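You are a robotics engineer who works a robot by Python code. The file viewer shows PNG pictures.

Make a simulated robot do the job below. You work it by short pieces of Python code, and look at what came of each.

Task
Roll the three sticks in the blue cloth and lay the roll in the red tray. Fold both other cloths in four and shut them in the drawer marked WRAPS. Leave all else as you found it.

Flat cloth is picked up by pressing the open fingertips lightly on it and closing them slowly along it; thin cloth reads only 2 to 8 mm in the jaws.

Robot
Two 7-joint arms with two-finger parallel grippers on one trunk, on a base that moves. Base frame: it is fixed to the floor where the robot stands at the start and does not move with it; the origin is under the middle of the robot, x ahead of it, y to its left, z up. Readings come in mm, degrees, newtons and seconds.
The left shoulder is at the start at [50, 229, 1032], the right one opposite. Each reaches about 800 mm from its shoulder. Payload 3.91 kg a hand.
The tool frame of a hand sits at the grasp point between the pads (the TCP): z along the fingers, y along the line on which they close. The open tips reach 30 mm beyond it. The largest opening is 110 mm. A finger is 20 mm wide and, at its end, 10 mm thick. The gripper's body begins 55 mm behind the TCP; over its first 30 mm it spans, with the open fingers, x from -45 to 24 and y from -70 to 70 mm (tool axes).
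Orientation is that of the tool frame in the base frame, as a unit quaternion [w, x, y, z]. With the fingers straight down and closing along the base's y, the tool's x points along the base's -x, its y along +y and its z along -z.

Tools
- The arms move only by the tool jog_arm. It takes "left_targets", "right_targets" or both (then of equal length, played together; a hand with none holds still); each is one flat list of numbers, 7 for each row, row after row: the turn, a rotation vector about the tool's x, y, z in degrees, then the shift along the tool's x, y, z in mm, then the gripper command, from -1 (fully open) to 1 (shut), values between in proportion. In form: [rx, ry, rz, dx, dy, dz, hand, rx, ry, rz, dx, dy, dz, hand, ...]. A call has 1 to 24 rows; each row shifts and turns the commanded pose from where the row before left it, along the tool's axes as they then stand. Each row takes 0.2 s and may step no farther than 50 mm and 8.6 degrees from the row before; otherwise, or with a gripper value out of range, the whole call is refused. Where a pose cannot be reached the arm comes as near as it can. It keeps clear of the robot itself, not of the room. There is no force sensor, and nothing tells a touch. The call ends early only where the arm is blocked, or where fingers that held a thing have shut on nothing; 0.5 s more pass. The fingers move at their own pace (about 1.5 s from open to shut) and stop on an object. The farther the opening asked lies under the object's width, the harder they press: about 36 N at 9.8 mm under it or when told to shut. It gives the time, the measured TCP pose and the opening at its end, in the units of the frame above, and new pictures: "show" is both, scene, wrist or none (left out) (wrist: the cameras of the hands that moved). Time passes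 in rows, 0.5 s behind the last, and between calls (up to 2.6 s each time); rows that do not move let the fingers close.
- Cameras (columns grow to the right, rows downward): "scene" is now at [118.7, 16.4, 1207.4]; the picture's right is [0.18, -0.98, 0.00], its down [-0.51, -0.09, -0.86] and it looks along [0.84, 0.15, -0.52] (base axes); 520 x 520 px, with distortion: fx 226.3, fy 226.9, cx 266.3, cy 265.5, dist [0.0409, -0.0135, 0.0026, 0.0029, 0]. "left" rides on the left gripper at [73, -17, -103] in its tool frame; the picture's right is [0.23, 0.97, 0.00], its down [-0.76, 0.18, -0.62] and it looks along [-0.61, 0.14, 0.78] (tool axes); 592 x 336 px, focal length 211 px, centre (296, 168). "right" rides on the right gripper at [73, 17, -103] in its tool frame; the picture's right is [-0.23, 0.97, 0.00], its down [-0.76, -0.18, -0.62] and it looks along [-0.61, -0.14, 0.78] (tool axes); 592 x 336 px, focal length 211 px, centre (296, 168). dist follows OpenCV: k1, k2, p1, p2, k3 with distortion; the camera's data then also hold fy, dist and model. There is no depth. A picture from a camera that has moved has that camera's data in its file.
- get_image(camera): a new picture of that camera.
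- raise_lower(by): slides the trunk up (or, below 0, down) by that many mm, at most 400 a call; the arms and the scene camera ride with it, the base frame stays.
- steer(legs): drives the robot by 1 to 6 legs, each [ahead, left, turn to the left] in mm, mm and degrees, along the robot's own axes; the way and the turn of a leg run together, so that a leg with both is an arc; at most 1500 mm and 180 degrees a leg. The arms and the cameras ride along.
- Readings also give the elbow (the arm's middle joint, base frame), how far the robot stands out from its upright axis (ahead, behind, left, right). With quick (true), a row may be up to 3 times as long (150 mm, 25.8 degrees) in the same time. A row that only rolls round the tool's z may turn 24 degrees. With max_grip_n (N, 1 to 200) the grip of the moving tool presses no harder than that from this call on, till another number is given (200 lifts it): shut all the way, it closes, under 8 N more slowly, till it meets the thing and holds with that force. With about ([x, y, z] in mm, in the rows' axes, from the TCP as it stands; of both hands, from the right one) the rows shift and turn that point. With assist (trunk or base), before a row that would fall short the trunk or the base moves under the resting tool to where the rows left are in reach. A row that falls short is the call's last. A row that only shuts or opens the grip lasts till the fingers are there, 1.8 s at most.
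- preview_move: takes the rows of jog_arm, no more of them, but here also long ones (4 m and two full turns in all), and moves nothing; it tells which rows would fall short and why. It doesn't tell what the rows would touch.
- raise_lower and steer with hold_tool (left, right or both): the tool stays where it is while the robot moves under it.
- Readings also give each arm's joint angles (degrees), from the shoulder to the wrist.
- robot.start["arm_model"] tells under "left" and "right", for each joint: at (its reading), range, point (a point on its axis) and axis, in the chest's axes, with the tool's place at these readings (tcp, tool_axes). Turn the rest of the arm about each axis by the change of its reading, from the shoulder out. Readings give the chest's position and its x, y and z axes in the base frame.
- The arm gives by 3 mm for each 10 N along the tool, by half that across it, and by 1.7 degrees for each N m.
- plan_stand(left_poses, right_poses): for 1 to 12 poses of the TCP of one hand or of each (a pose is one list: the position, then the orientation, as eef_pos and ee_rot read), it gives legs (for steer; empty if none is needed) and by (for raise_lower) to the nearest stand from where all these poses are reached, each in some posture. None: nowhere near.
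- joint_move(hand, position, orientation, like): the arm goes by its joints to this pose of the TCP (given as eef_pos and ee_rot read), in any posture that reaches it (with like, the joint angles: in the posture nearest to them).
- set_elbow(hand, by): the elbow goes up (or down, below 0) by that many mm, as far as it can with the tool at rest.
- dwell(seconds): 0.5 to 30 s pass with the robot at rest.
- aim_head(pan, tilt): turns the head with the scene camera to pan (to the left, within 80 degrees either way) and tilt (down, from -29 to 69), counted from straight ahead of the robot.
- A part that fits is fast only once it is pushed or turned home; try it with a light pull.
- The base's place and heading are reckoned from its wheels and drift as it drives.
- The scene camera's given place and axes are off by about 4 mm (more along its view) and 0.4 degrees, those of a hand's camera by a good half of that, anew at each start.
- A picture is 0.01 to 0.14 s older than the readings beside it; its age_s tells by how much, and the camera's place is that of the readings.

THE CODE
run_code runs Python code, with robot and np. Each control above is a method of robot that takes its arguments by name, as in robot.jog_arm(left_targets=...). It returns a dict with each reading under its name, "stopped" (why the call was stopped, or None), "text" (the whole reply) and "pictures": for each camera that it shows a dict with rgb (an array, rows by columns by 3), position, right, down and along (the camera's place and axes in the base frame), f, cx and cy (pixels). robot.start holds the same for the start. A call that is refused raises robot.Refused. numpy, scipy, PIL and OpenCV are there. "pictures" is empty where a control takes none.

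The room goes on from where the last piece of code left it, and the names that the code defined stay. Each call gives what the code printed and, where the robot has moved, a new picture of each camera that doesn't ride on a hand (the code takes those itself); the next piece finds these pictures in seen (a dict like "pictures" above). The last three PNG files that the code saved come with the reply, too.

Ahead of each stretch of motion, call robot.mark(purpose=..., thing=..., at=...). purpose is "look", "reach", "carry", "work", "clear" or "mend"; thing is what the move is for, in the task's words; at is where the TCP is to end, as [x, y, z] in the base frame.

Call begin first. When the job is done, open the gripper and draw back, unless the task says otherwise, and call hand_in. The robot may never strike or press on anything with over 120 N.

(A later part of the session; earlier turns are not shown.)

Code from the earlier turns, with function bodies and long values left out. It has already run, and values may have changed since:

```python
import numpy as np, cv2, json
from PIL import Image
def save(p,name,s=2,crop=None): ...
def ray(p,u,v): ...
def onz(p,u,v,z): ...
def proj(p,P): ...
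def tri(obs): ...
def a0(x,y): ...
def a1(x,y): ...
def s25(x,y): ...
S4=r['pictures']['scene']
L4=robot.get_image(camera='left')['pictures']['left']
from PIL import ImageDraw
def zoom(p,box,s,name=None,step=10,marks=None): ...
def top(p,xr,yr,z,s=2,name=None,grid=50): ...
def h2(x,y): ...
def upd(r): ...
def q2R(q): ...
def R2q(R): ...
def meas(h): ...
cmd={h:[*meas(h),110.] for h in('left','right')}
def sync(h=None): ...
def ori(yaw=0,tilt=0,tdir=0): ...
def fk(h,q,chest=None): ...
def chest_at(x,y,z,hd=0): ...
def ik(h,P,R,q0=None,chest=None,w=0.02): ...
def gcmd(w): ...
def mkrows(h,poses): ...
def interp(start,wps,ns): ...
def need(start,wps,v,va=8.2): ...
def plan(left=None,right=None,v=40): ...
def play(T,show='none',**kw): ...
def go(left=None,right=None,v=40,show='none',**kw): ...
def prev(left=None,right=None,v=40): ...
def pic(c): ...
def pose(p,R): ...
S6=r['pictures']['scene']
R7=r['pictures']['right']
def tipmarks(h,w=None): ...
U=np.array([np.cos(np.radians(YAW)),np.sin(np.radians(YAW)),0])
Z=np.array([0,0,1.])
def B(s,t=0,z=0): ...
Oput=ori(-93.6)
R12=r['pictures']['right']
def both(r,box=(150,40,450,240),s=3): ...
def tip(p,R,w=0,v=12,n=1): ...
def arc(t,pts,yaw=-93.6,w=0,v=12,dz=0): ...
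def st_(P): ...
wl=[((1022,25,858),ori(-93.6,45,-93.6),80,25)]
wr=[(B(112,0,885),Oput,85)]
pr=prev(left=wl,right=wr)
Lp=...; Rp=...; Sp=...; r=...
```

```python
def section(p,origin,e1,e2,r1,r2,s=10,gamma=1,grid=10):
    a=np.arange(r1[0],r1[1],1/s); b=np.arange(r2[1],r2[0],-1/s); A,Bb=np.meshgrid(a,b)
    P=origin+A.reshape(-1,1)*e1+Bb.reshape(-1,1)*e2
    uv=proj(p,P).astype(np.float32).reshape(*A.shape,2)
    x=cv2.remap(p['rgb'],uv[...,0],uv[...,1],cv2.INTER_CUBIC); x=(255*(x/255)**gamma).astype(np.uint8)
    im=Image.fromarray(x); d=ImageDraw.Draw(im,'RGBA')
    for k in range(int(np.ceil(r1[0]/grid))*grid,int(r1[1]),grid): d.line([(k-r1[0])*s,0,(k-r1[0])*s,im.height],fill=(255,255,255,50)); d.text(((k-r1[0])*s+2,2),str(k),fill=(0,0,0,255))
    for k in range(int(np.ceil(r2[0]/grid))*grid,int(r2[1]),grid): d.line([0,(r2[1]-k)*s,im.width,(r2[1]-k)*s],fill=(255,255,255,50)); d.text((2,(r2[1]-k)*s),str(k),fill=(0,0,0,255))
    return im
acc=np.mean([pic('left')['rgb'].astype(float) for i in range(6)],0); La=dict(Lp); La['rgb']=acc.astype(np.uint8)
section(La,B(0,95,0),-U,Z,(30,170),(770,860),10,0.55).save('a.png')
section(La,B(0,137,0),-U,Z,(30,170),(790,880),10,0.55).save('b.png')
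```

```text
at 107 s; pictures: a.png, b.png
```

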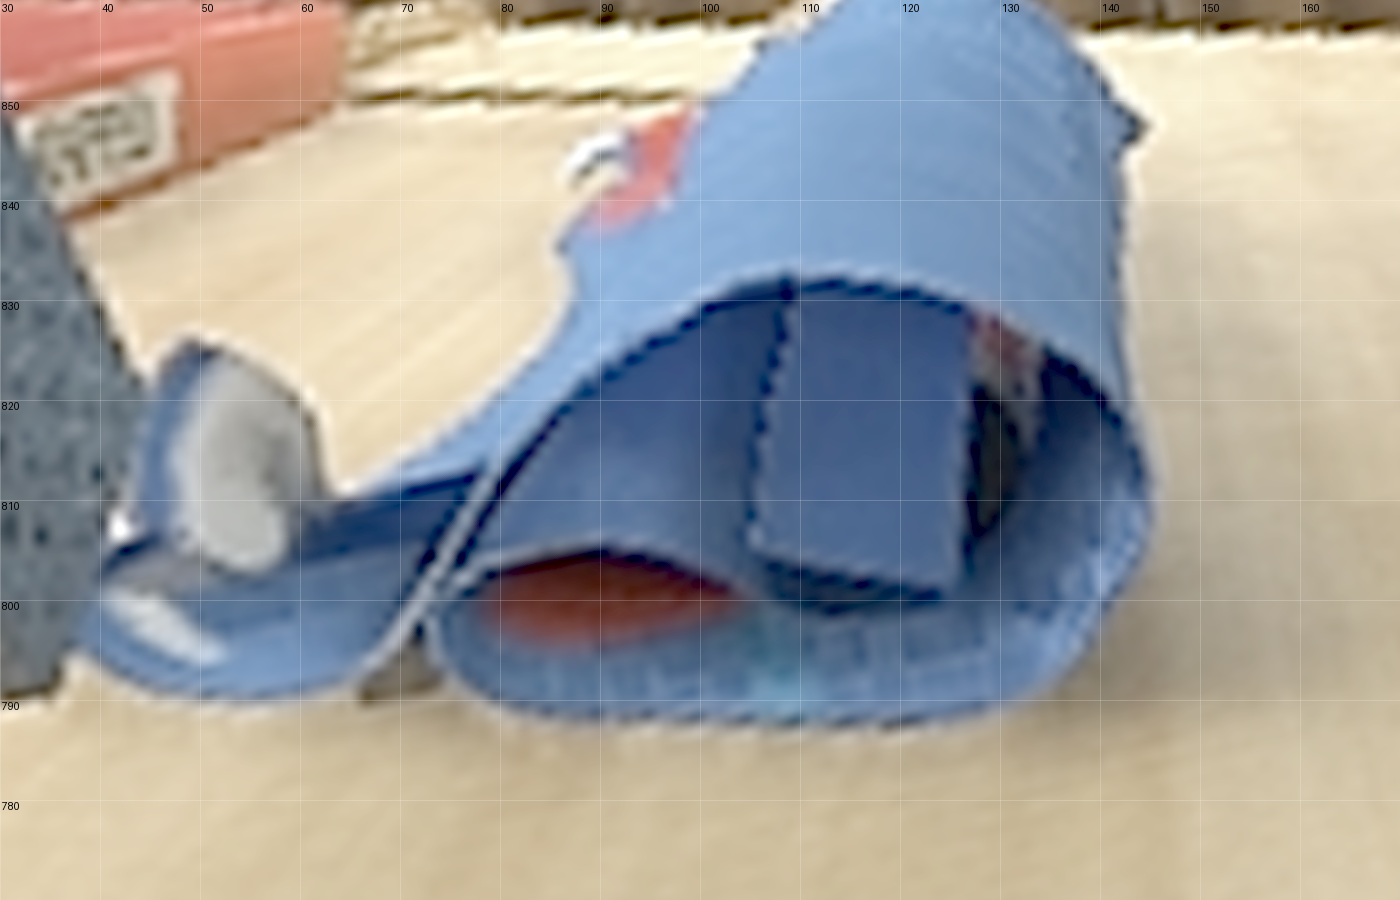

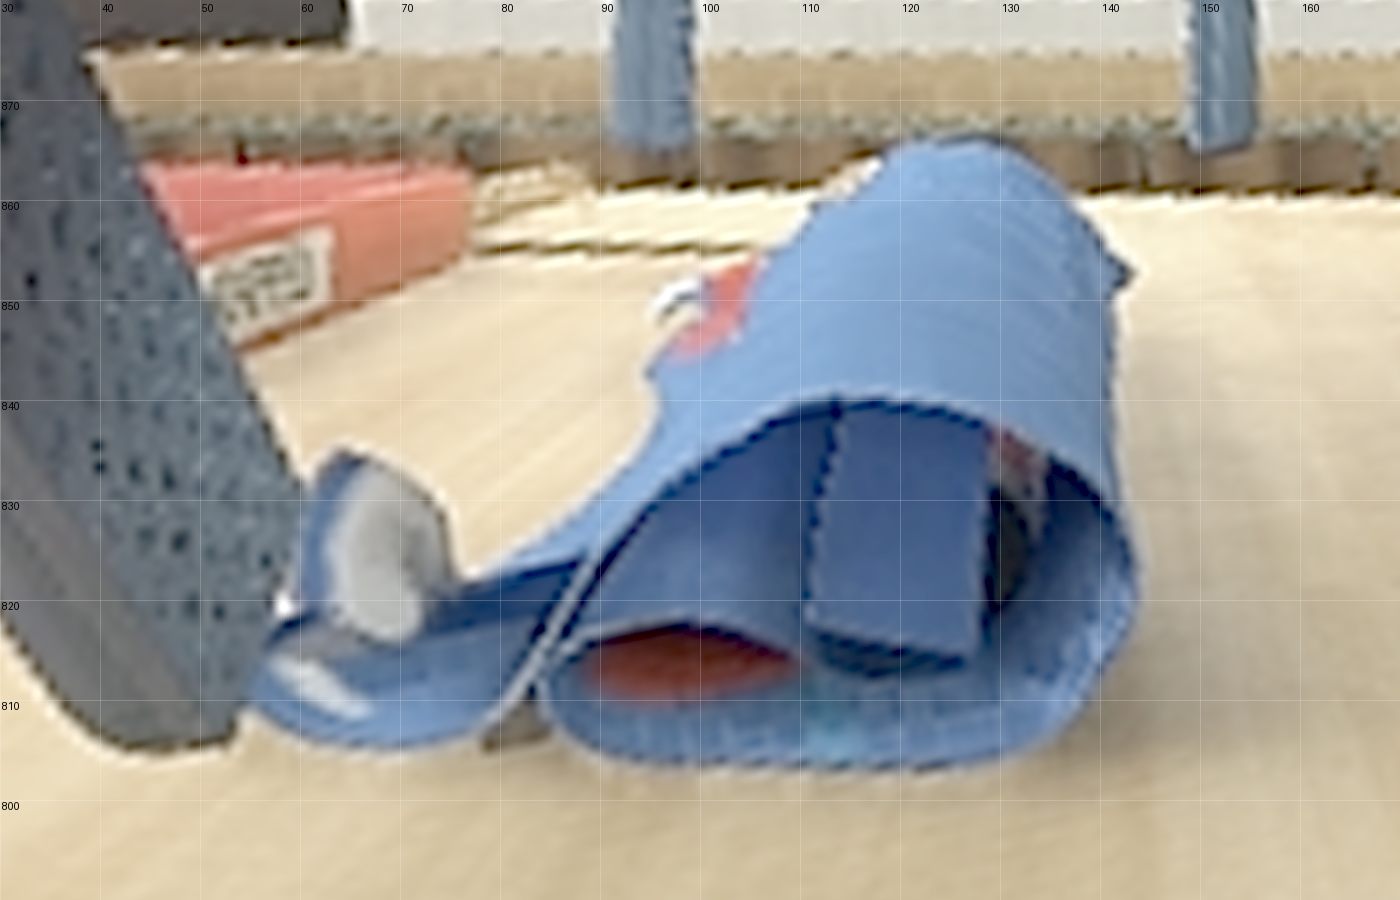

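```python
print('near side',[st_(onz(Rp,*s25(u,v),815)) for u,v in [(550,0),(640,260),(722,503)]], 'valley',[st_(onz(Rp,*s25(u,v),815)) for u,v in [(790,0),(805,150),(825,290)]])
robot.mark(purpose="mend",thing="the roll, gripped again lower",at=B(115,0,832).tolist())
r=go(right=[(B(115,0,860),None,68,15),(B(115,0,832.5),None,68,7)],show='both')
zoom(r['pictures']['right'],(100,0,450,220),3.5,'r0.png',step=50)
r=go(right=[(None,None,0),(None,None,0,10,3)],max_grip_n=20,show='both')
Lp=pic('left'); zoom(r['pictures']['right'],(100,0,450,220),3.5,'r.png',step=50); section(Lp,B(0,137,0),-U,Z,(30,170),(790,880),8,0.55).save('b.png')
```

```text
near side [array([143.2,  84.4, 815. ]), array([144.4,  14.4, 815. ]), array([ 147.4, -107.8,  815. ])] valley [array([ 83.4,  70.4, 815. ]), array([ 85.1,  35. , 815. ]), array([ 85.1, -10.7, 815. ])]
right at [1012.2 -189.5  832.7] err [ 0.5 -0.2  0.2] rot err 0.1 w 69.4 q [74, 19, -102, 83, -104, 72, -18] elbow [888.0, -444.9, 1120.9]
right at [1012.1 -188.8  834.6] err [0.4 0.5 2.1] rot err 0.4 w 32.2 q [74, 19, -102, 84, -104, 72, -18] elbow [888.1, -446.0, 1121.9]
at 112 s; pictures: scene, r0.png, r.png, b.png
```

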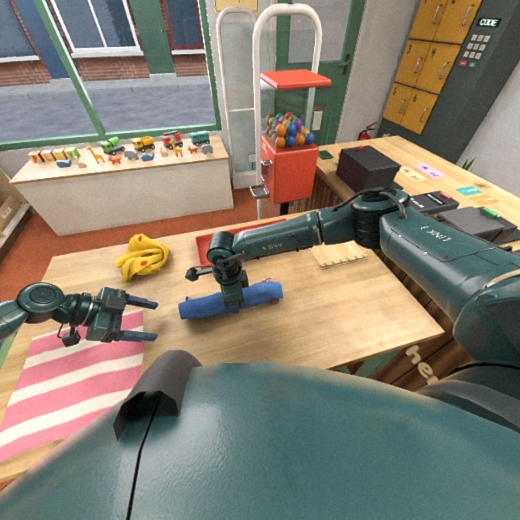

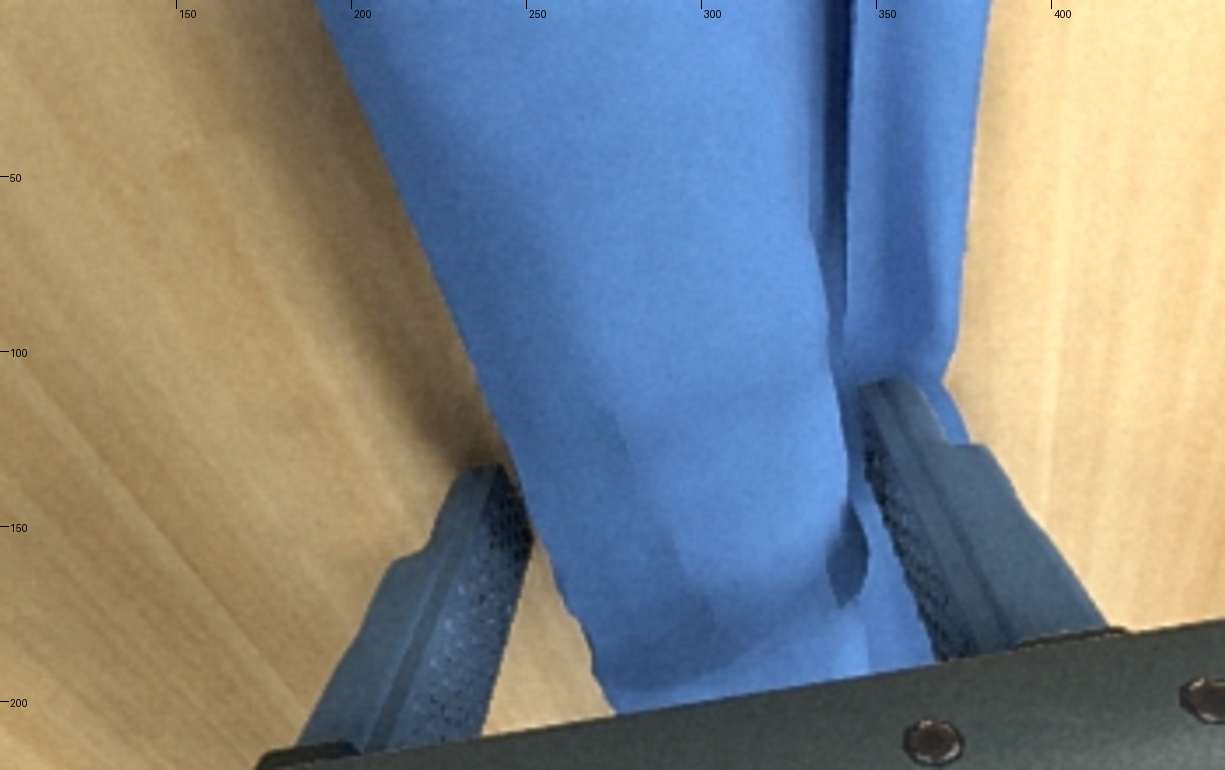

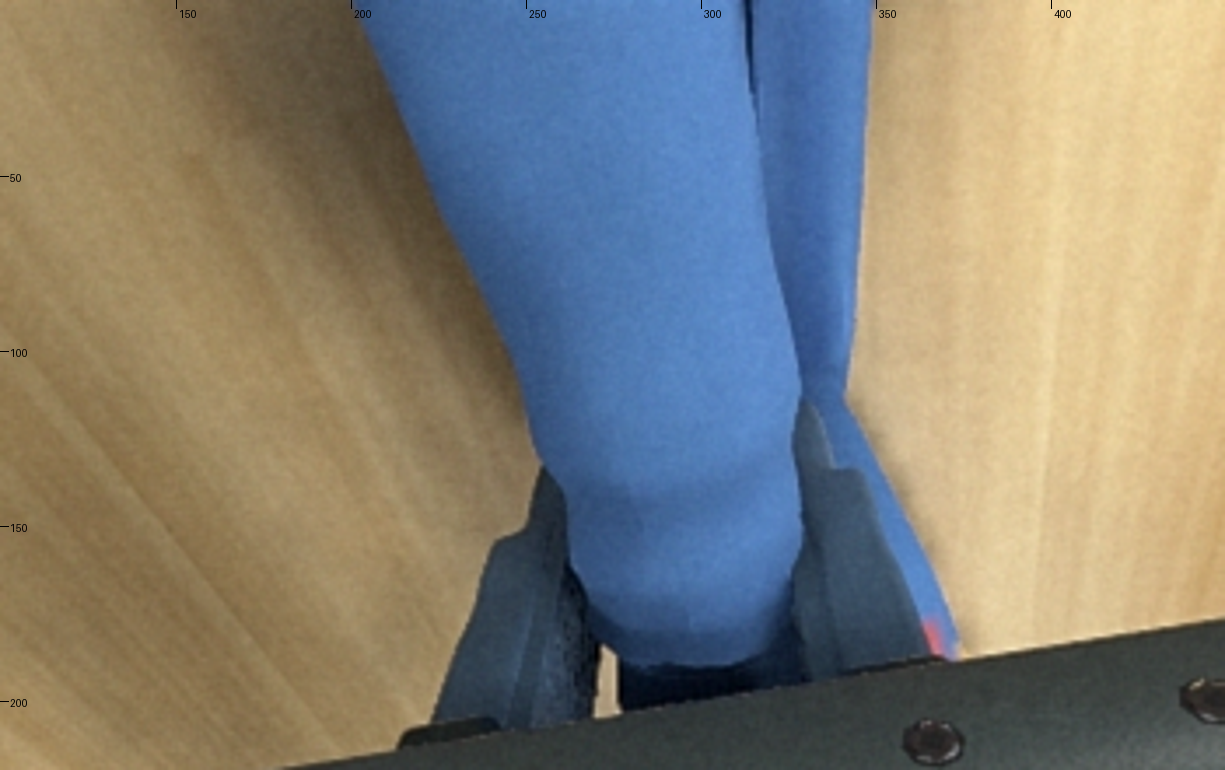

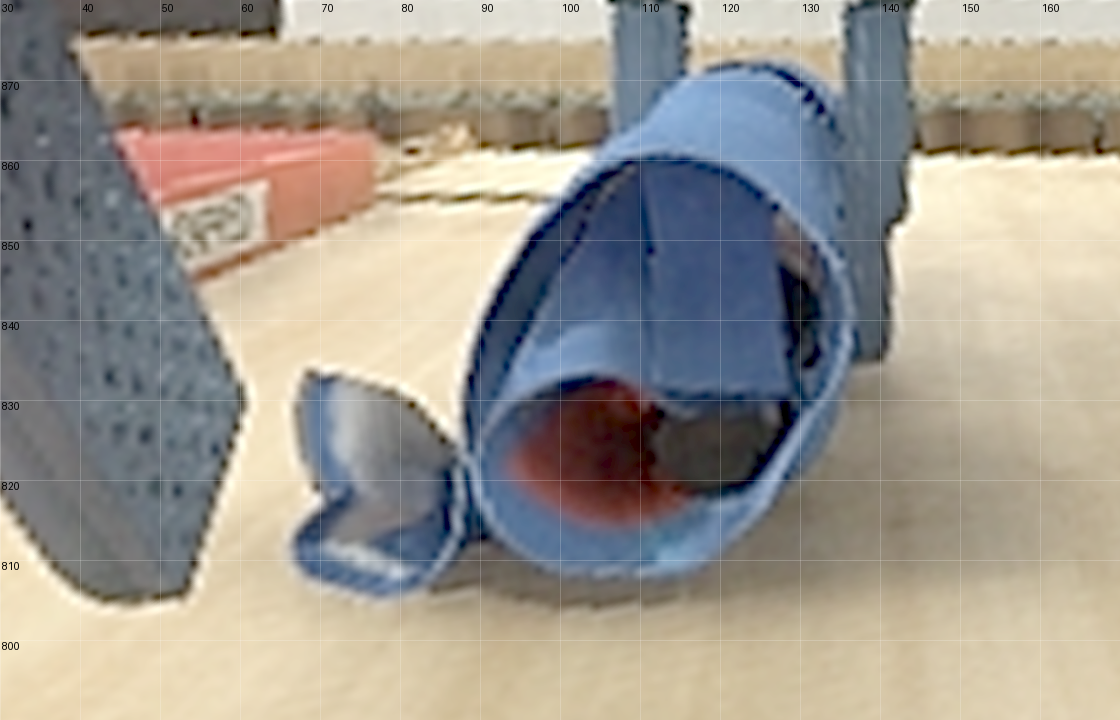

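```python
robot.mark(purpose="carry",thing="the roll, to the red tray",at=[1240,-301,845])
r=go(right=[(B(115,0,850),None,0,5),(B(112,0,878),None,0,8)],show='both')
Lp=pic('left'); zoom(r['pictures']['right'],(100,0,450,220),3.5,'r.png',step=50); section(Lp,B(0,137,0),-U,Z,(30,170),(790,910),8,0.55).save('b.png'); zoom(r['pictures']['scene'],(160,210,320,350),7,'a.png')
```

```text
right at [1014.3 -189.3  878. ] err [-0.4  0.2  0. ] rot err 0.3 w 22.0 q [78, 21, -99, 87, -101, 76, -18] elbow [891.9, -452.0, 1144.1]
at 114 s; pictures: scene, r.png, b.png, a.png
```

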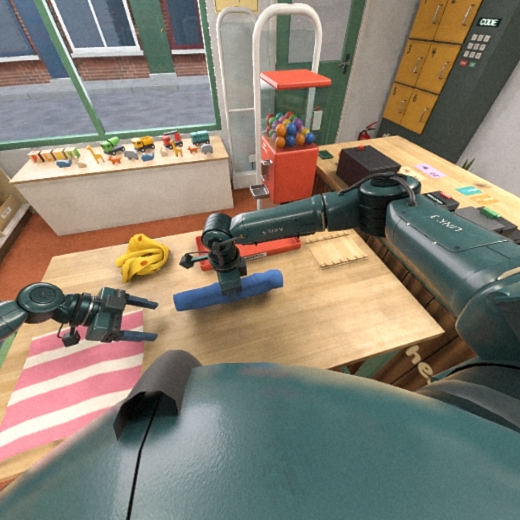

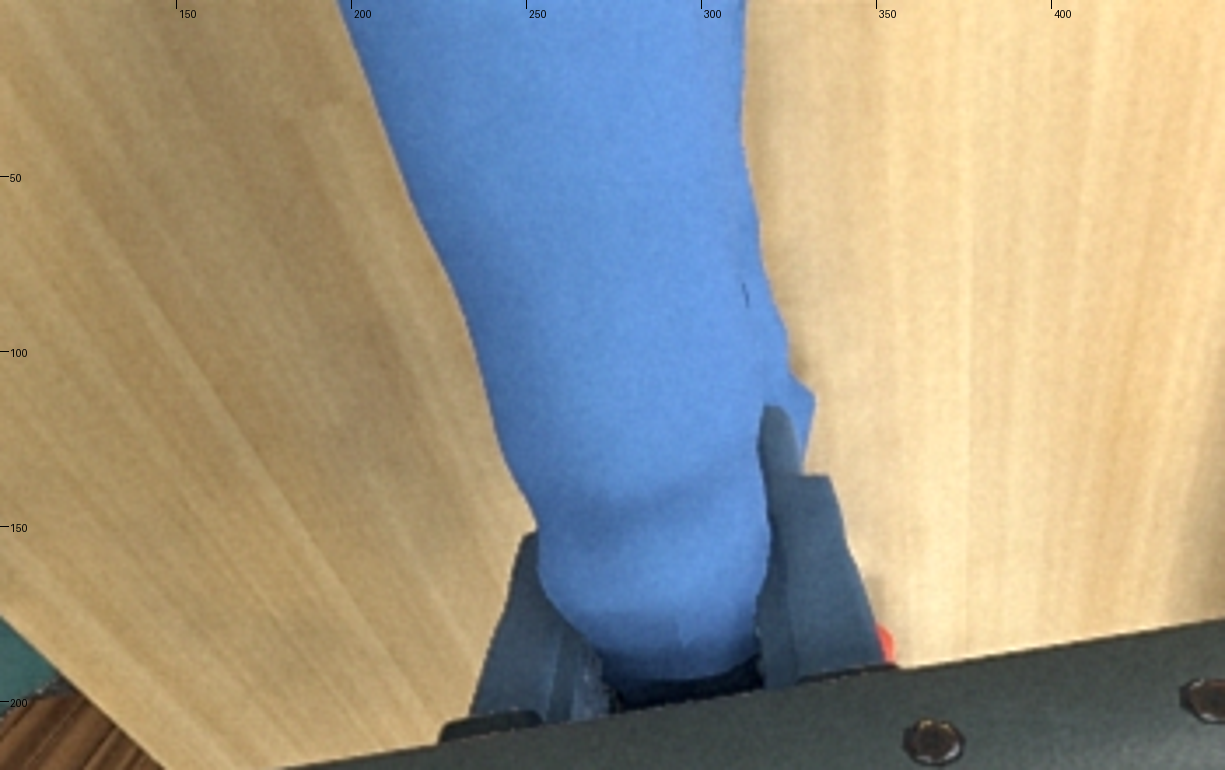

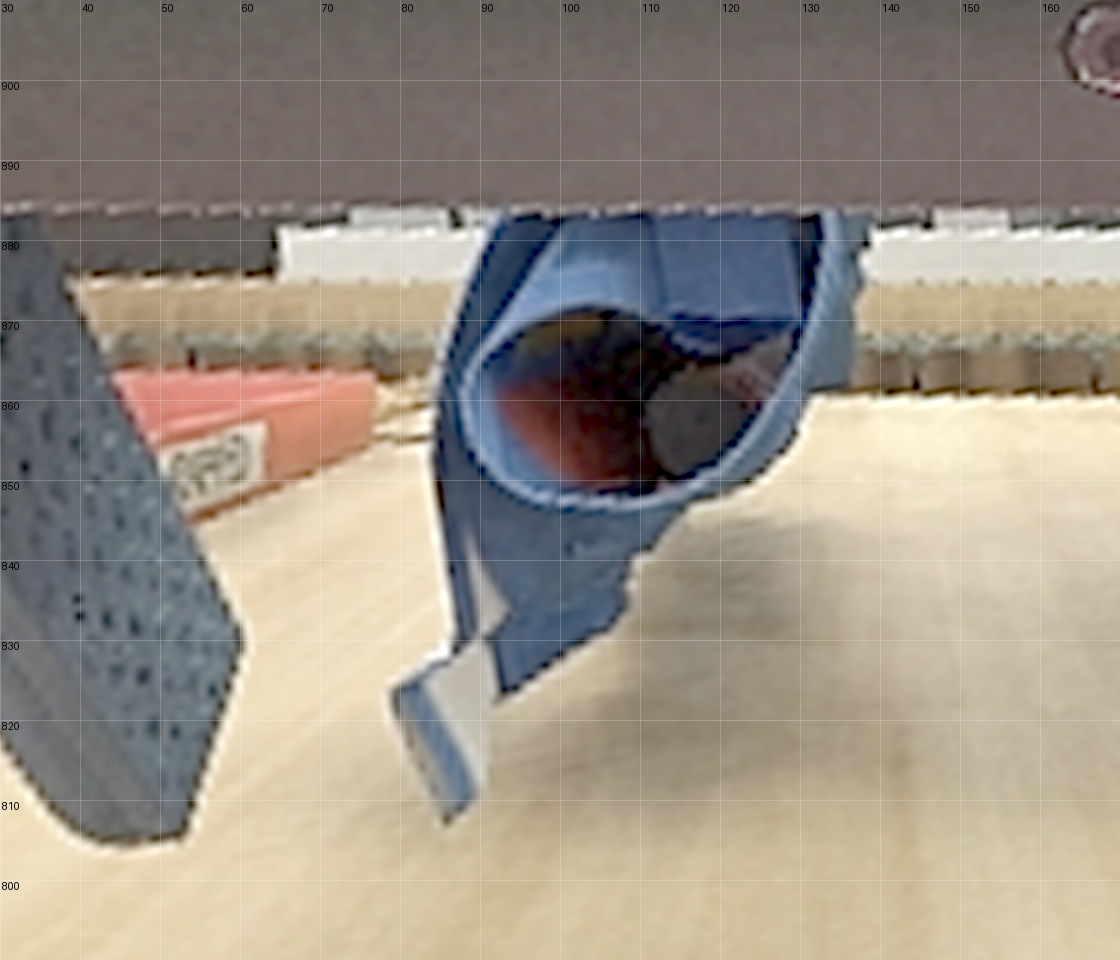

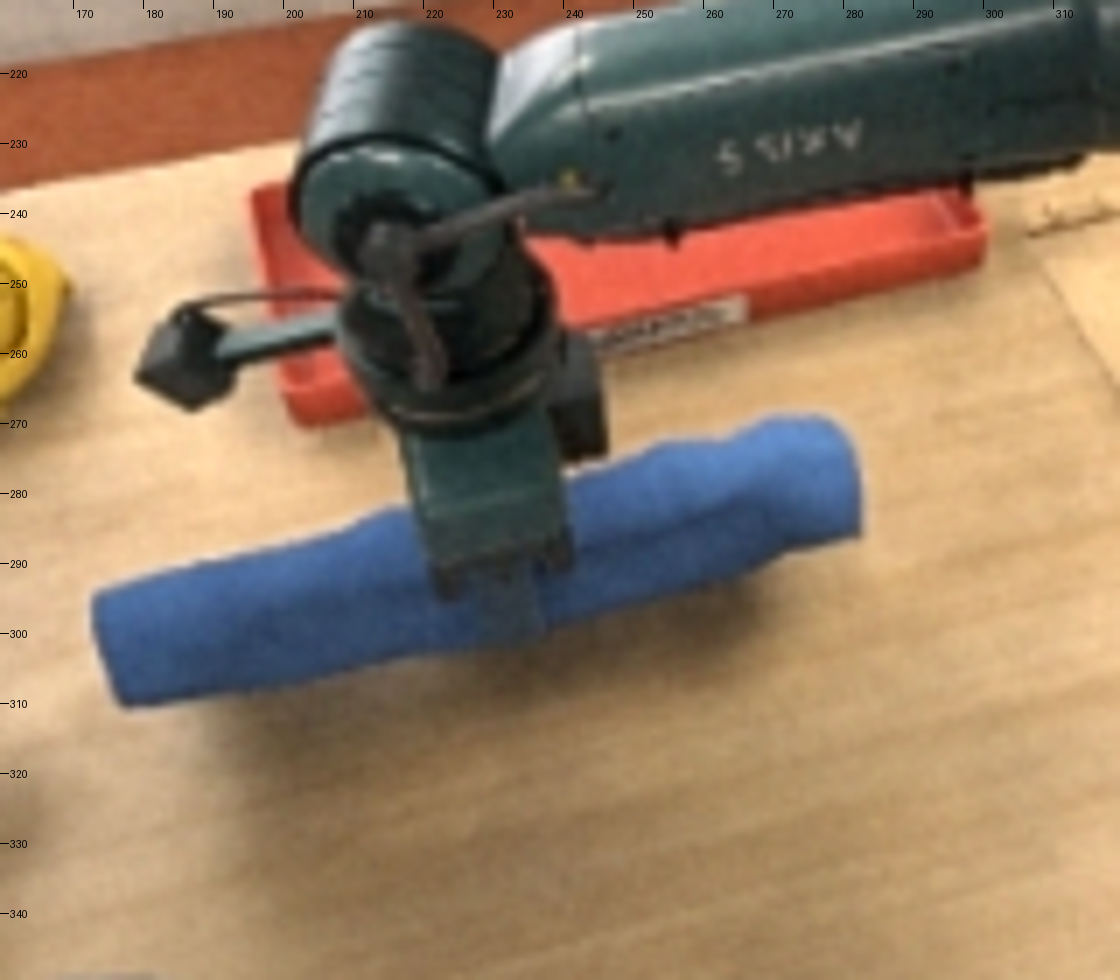

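```python
def Ot(a): return ori(-92,a,-2)
wr=[tip((1120,-295,862),Ot(15),0,22),tip((1198,-300,848),Ot(24),0,16),tip((1240,-301,820),Ot(27),0,8),tip((1257,-302,812),Ot(28),0,6)]
pr=prev(right=wr)
if 'every row' in pr['text']:
    r=go(right=wr,show='both')
    Lp=pic('left'); zoom(r['pictures']['right'],(0,0,592,336),2.5,'r.png',step=50); zoom(r['pictures']['scene'],(180,190,320,290),9,'a.png'); zoom(Lp,(300,120,520,260),5,'l.png')
```

```text
23 rows; every row is in reach
right at [1242.4 -301.   841.1] err [-0.5  0.5  2.6] rot err 0.2 w 22.0 q [72, 12, -97, 38, -111, 47, -51] elbow [894.1, -406.9, 1113.1]
at 119 s; pictures: scene, r.png, a.png, l.png
```

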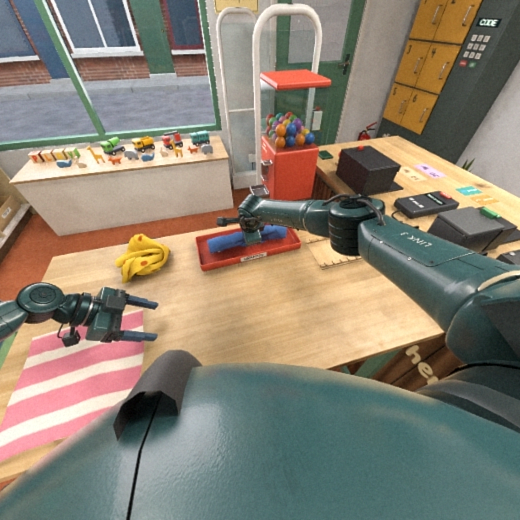

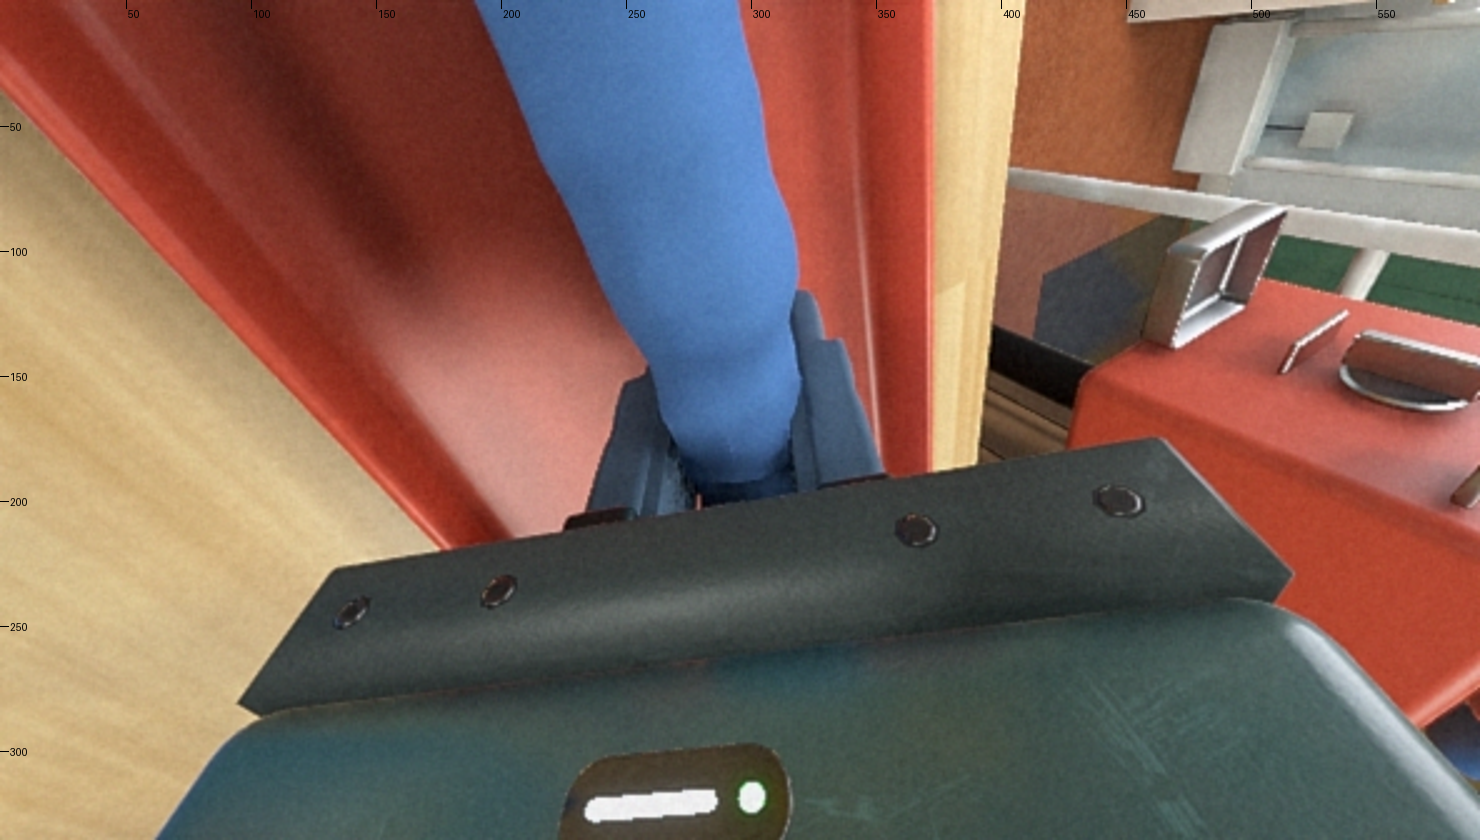

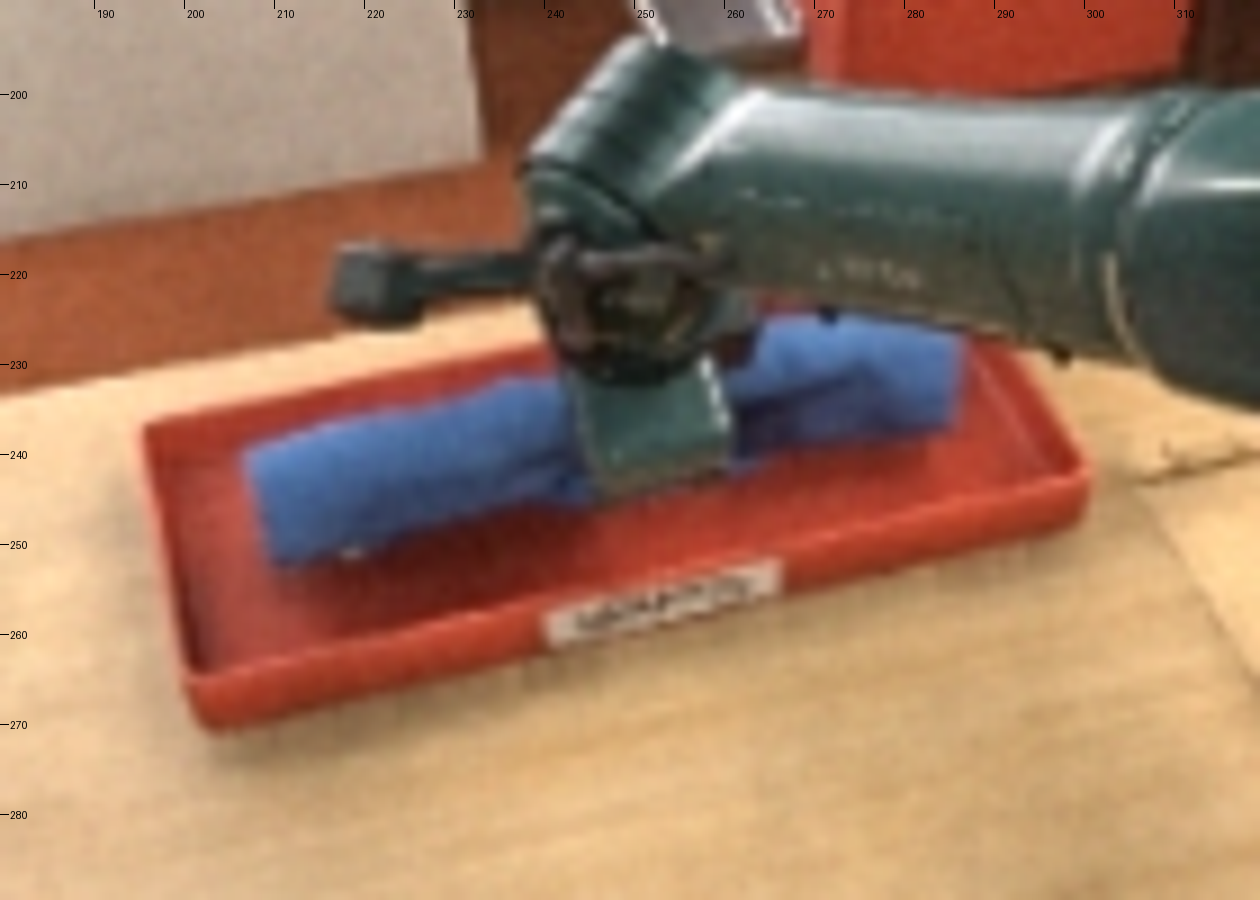

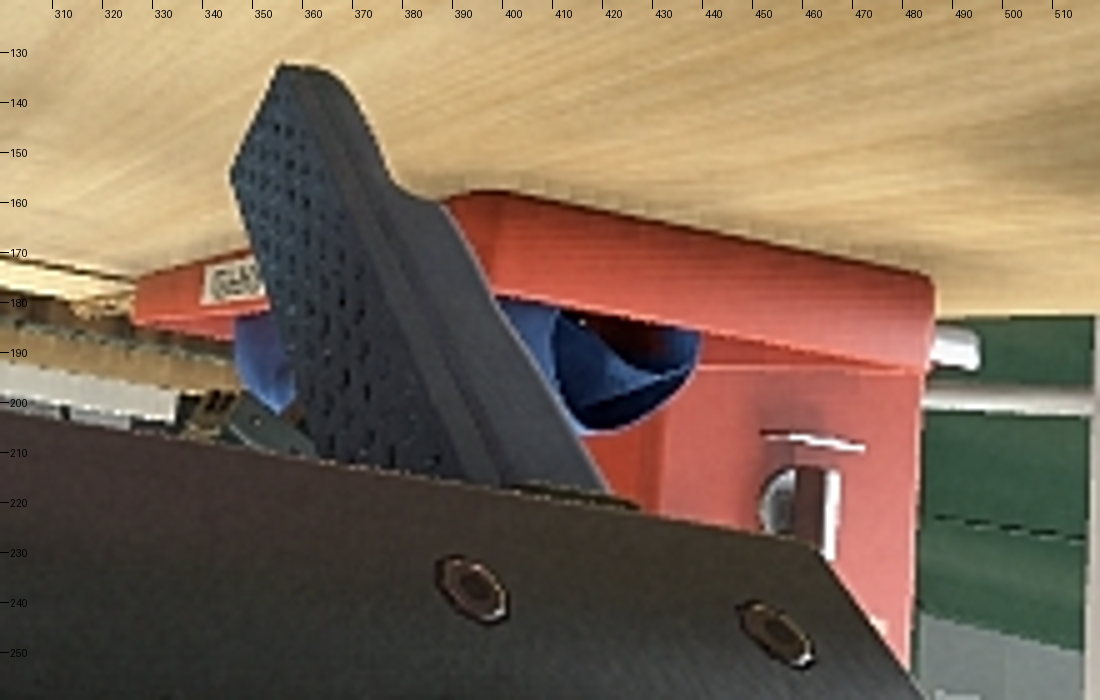

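```python
robot.mark(purpose="clear",thing="the roll in the red tray",at=[1190,-300,910])
go(right=[tip((1256,-302,815.5),Ot(27),22,6),tip((1250,-302,825),Ot(24),66,6,4),tip((1246,-302,827),Ot(22),70,6,2)])
r=go(right=[tip((1232,-301,862),Ot(20),72,10),tip((1205,-295,900),Ot(18),72,25)],show='both')
Lp=pic('left'); zoom(r['pictures']['right'],(0,0,592,336),2.5,'r.png',step=50); zoom(r['pictures']['scene'],(180,190,320,290),9,'a.png'); zoom(Lp,(300,120,520,260),5,'l.png')
```

```text
right at [1234.7 -301.3  854.5] err [-0.1  0.3 -0.3] rot err 0.2 w 70.4 q [74, 11, -94, 36, -105, 54, -57] elbow [897.1, -404.0, 1121.1]
right at [1195.2 -294.8  928.5] err [-0.5 -0.1 -0. ] rot err 0.1 w 70.4 q [82, 22, -95, 60, -105, 66, -46] elbow [893.0, -461.0, 1164.9]
at 123 s; pictures: scene, r.png, a.png, l.png
```

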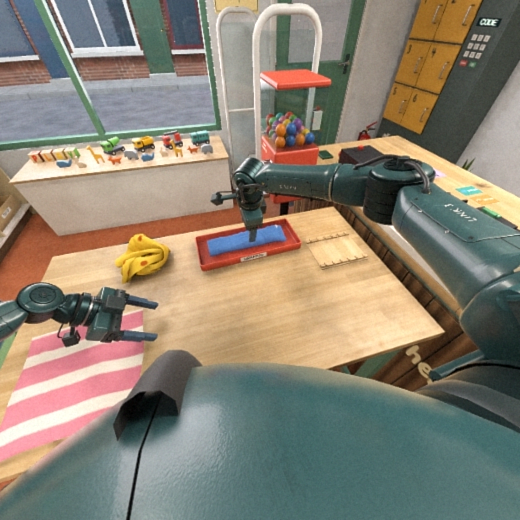

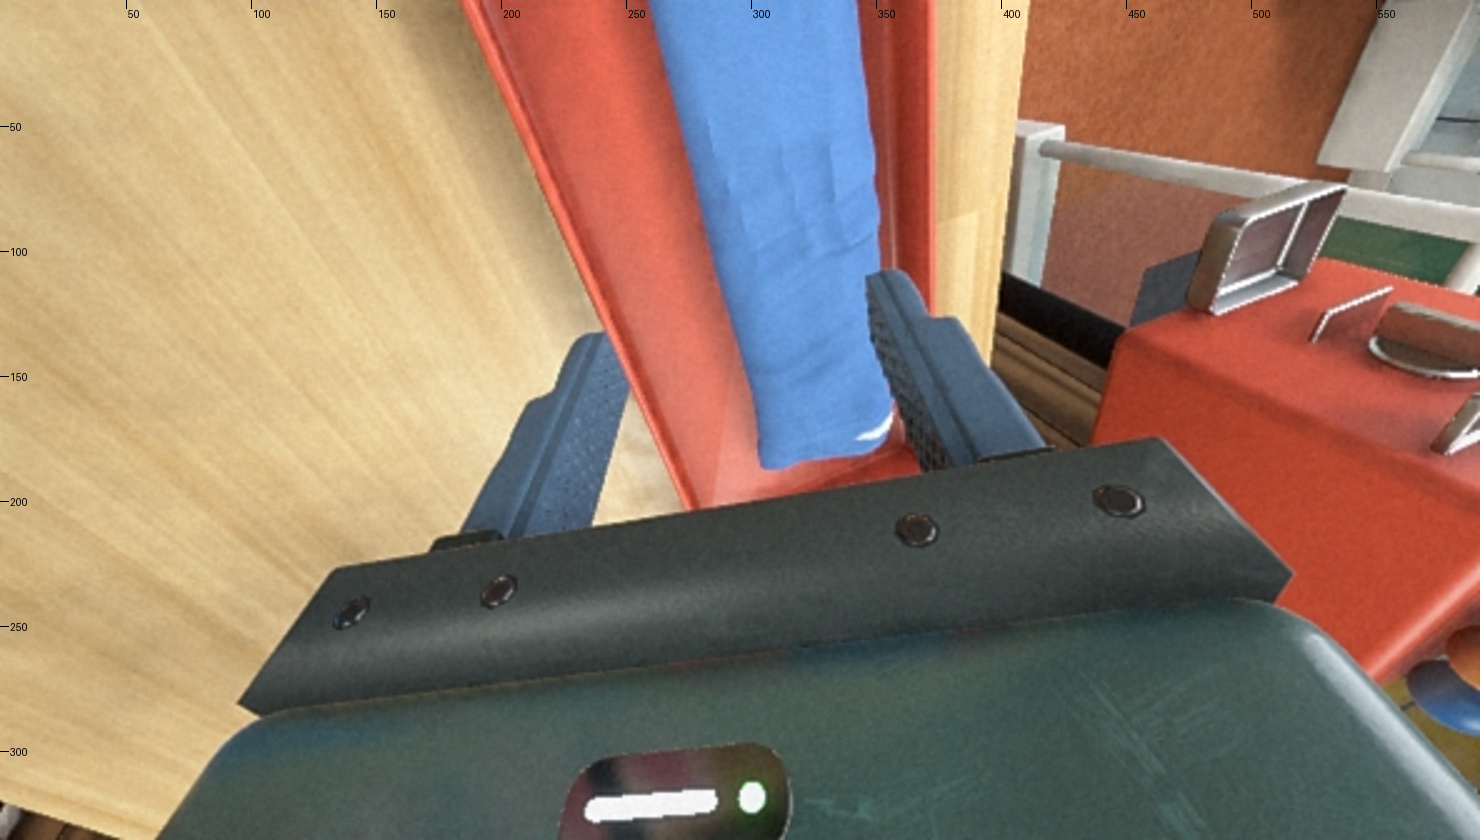

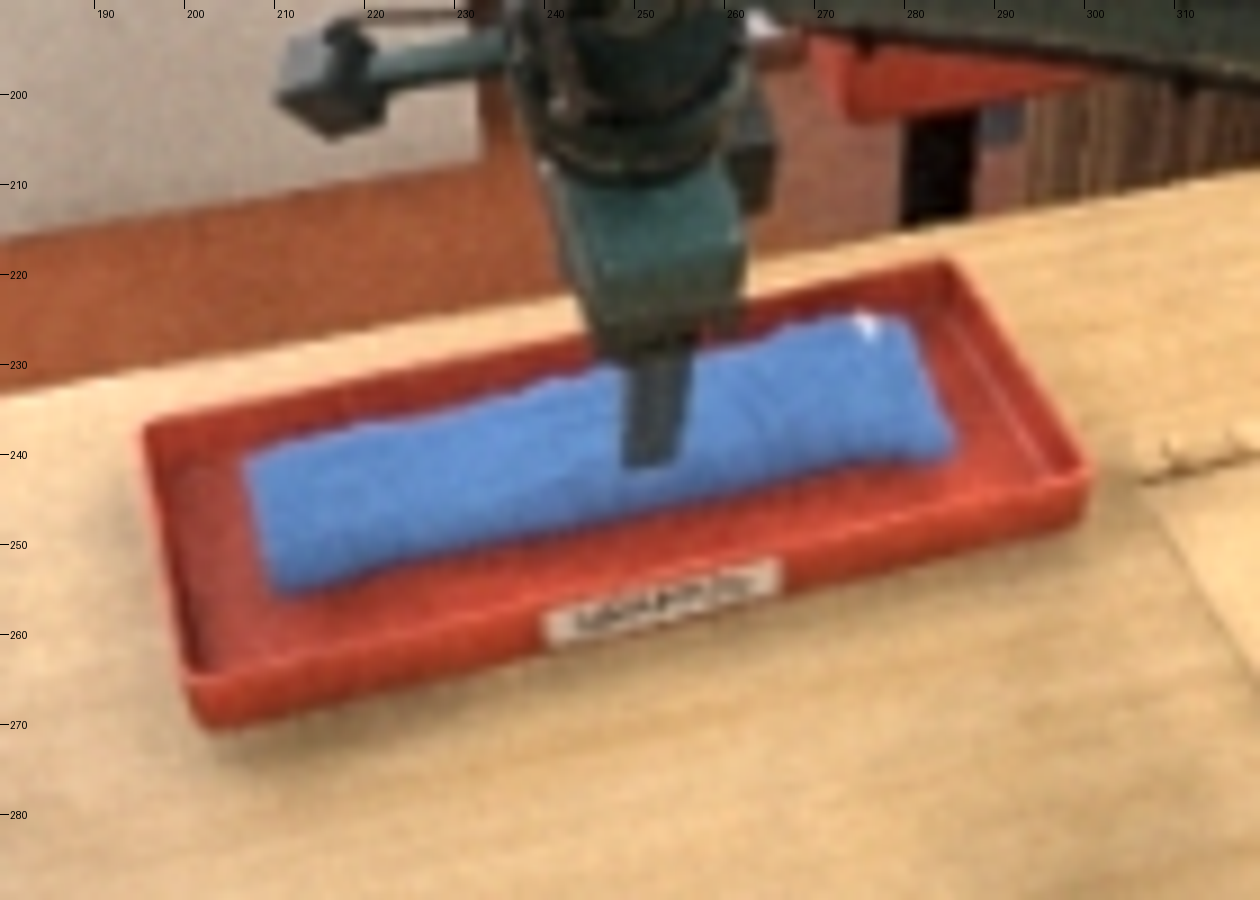

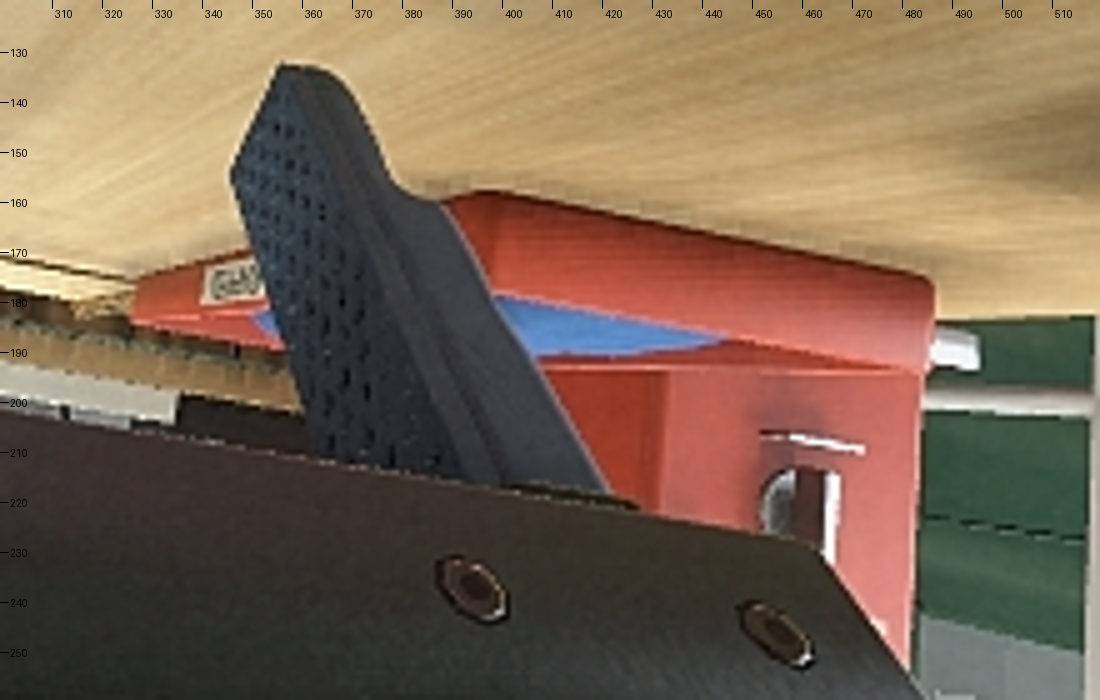

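```python
robot.mark(purpose="reach",thing="yellow cloth",at=[1215,40,940])
wl=[((1090,40,920),ori(-93.6,30,-60),70),((1215,40,945),ori(-93.6,30,-10),50)]
wr=[((1040,-330,1010),ori(-93.6),50),((950,-350,1040),ori(-93.6),40)]
pr=prev(left=wl,right=wr)
if 'every row' in pr['text']:
    r=go(left=wl,right=wr,show='both')
    Ly1=r['pictures']['left']; Sy1=r['pictures']['scene']
    zoom(Ly1,(0,0,592,336),2.5,'l.png',step=50); zoom(S6,(105,222,185,292),12,'a.png')
```

```text
9 rows; every row is in reach
left at [1213.8   38.7  943.7] err [-1.2 -1.3 -1.3] rot err 0.1 w 50.5 q [86, 28, -103, 68, 74, -50, -45] elbow [883.9, 225.0, 1186.1]
right at [ 950.1 -350.2 1039.6] err [ 0.1 -0.2 -0.4] rot err 0.3 w 39.4 q [94, 56, -91, 118, -87, 91, -24] elbow [793.1, -607.0, 1222.9]
at 125 s; pictures: scene, l.png, a.png
```

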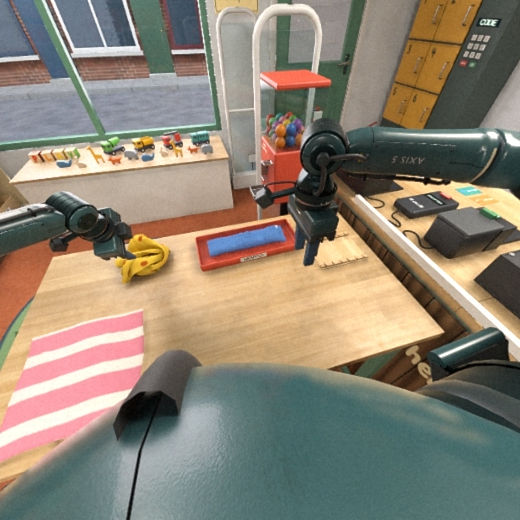

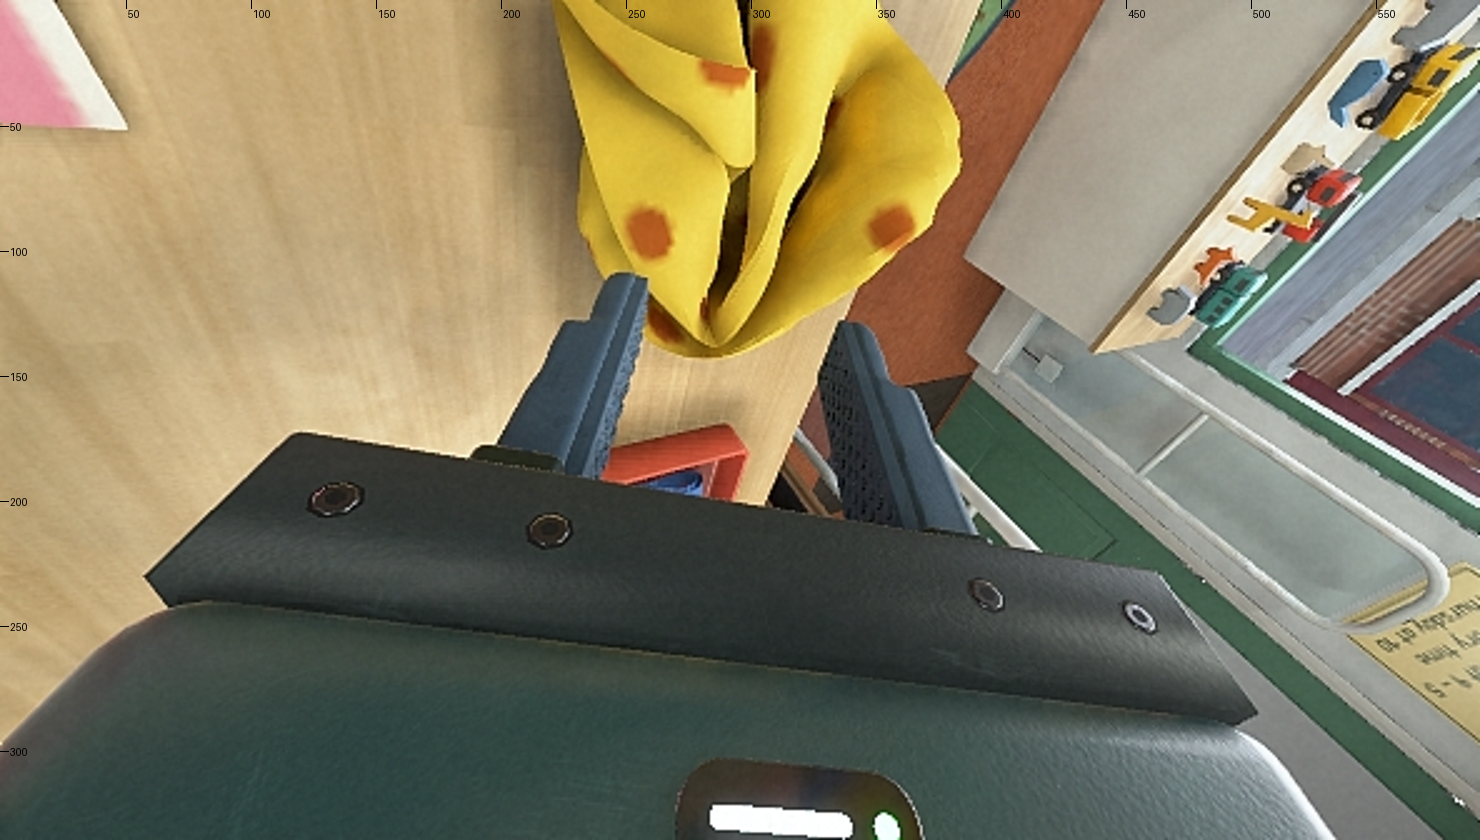

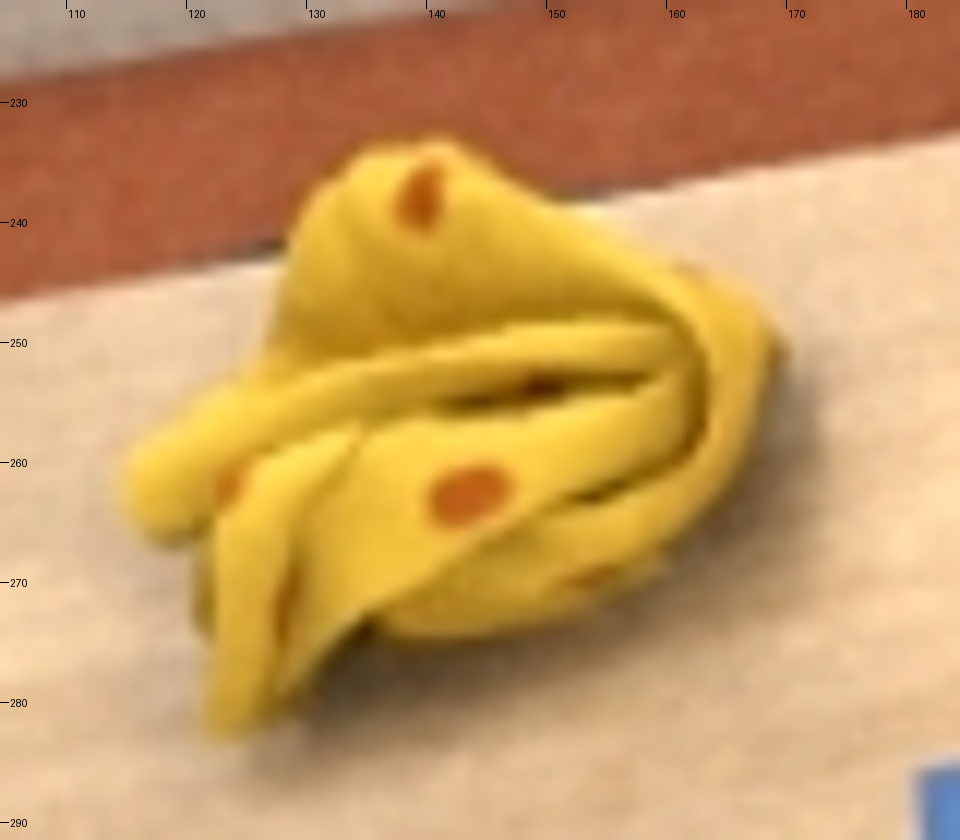

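```python
def avgpic(c,n=6):
    ps=[pic(c) for i in range(n)]; p=dict(ps[0]); p['rgb']=np.mean([q['rgb'].astype(float) for q in ps],0).round().astype(np.uint8); return p
Ly1=avgpic('left'); Sy1=avgpic('scene')
zoom(Ly1,(210,0,400,150),8,'l.png'); zoom(L4,(170,140,260,205),14,'b.png'); zoom(S4,(140,215,210,275),14,'a.png')
```

```text
at 125 s; pictures: l.png, b.png, a.png
```

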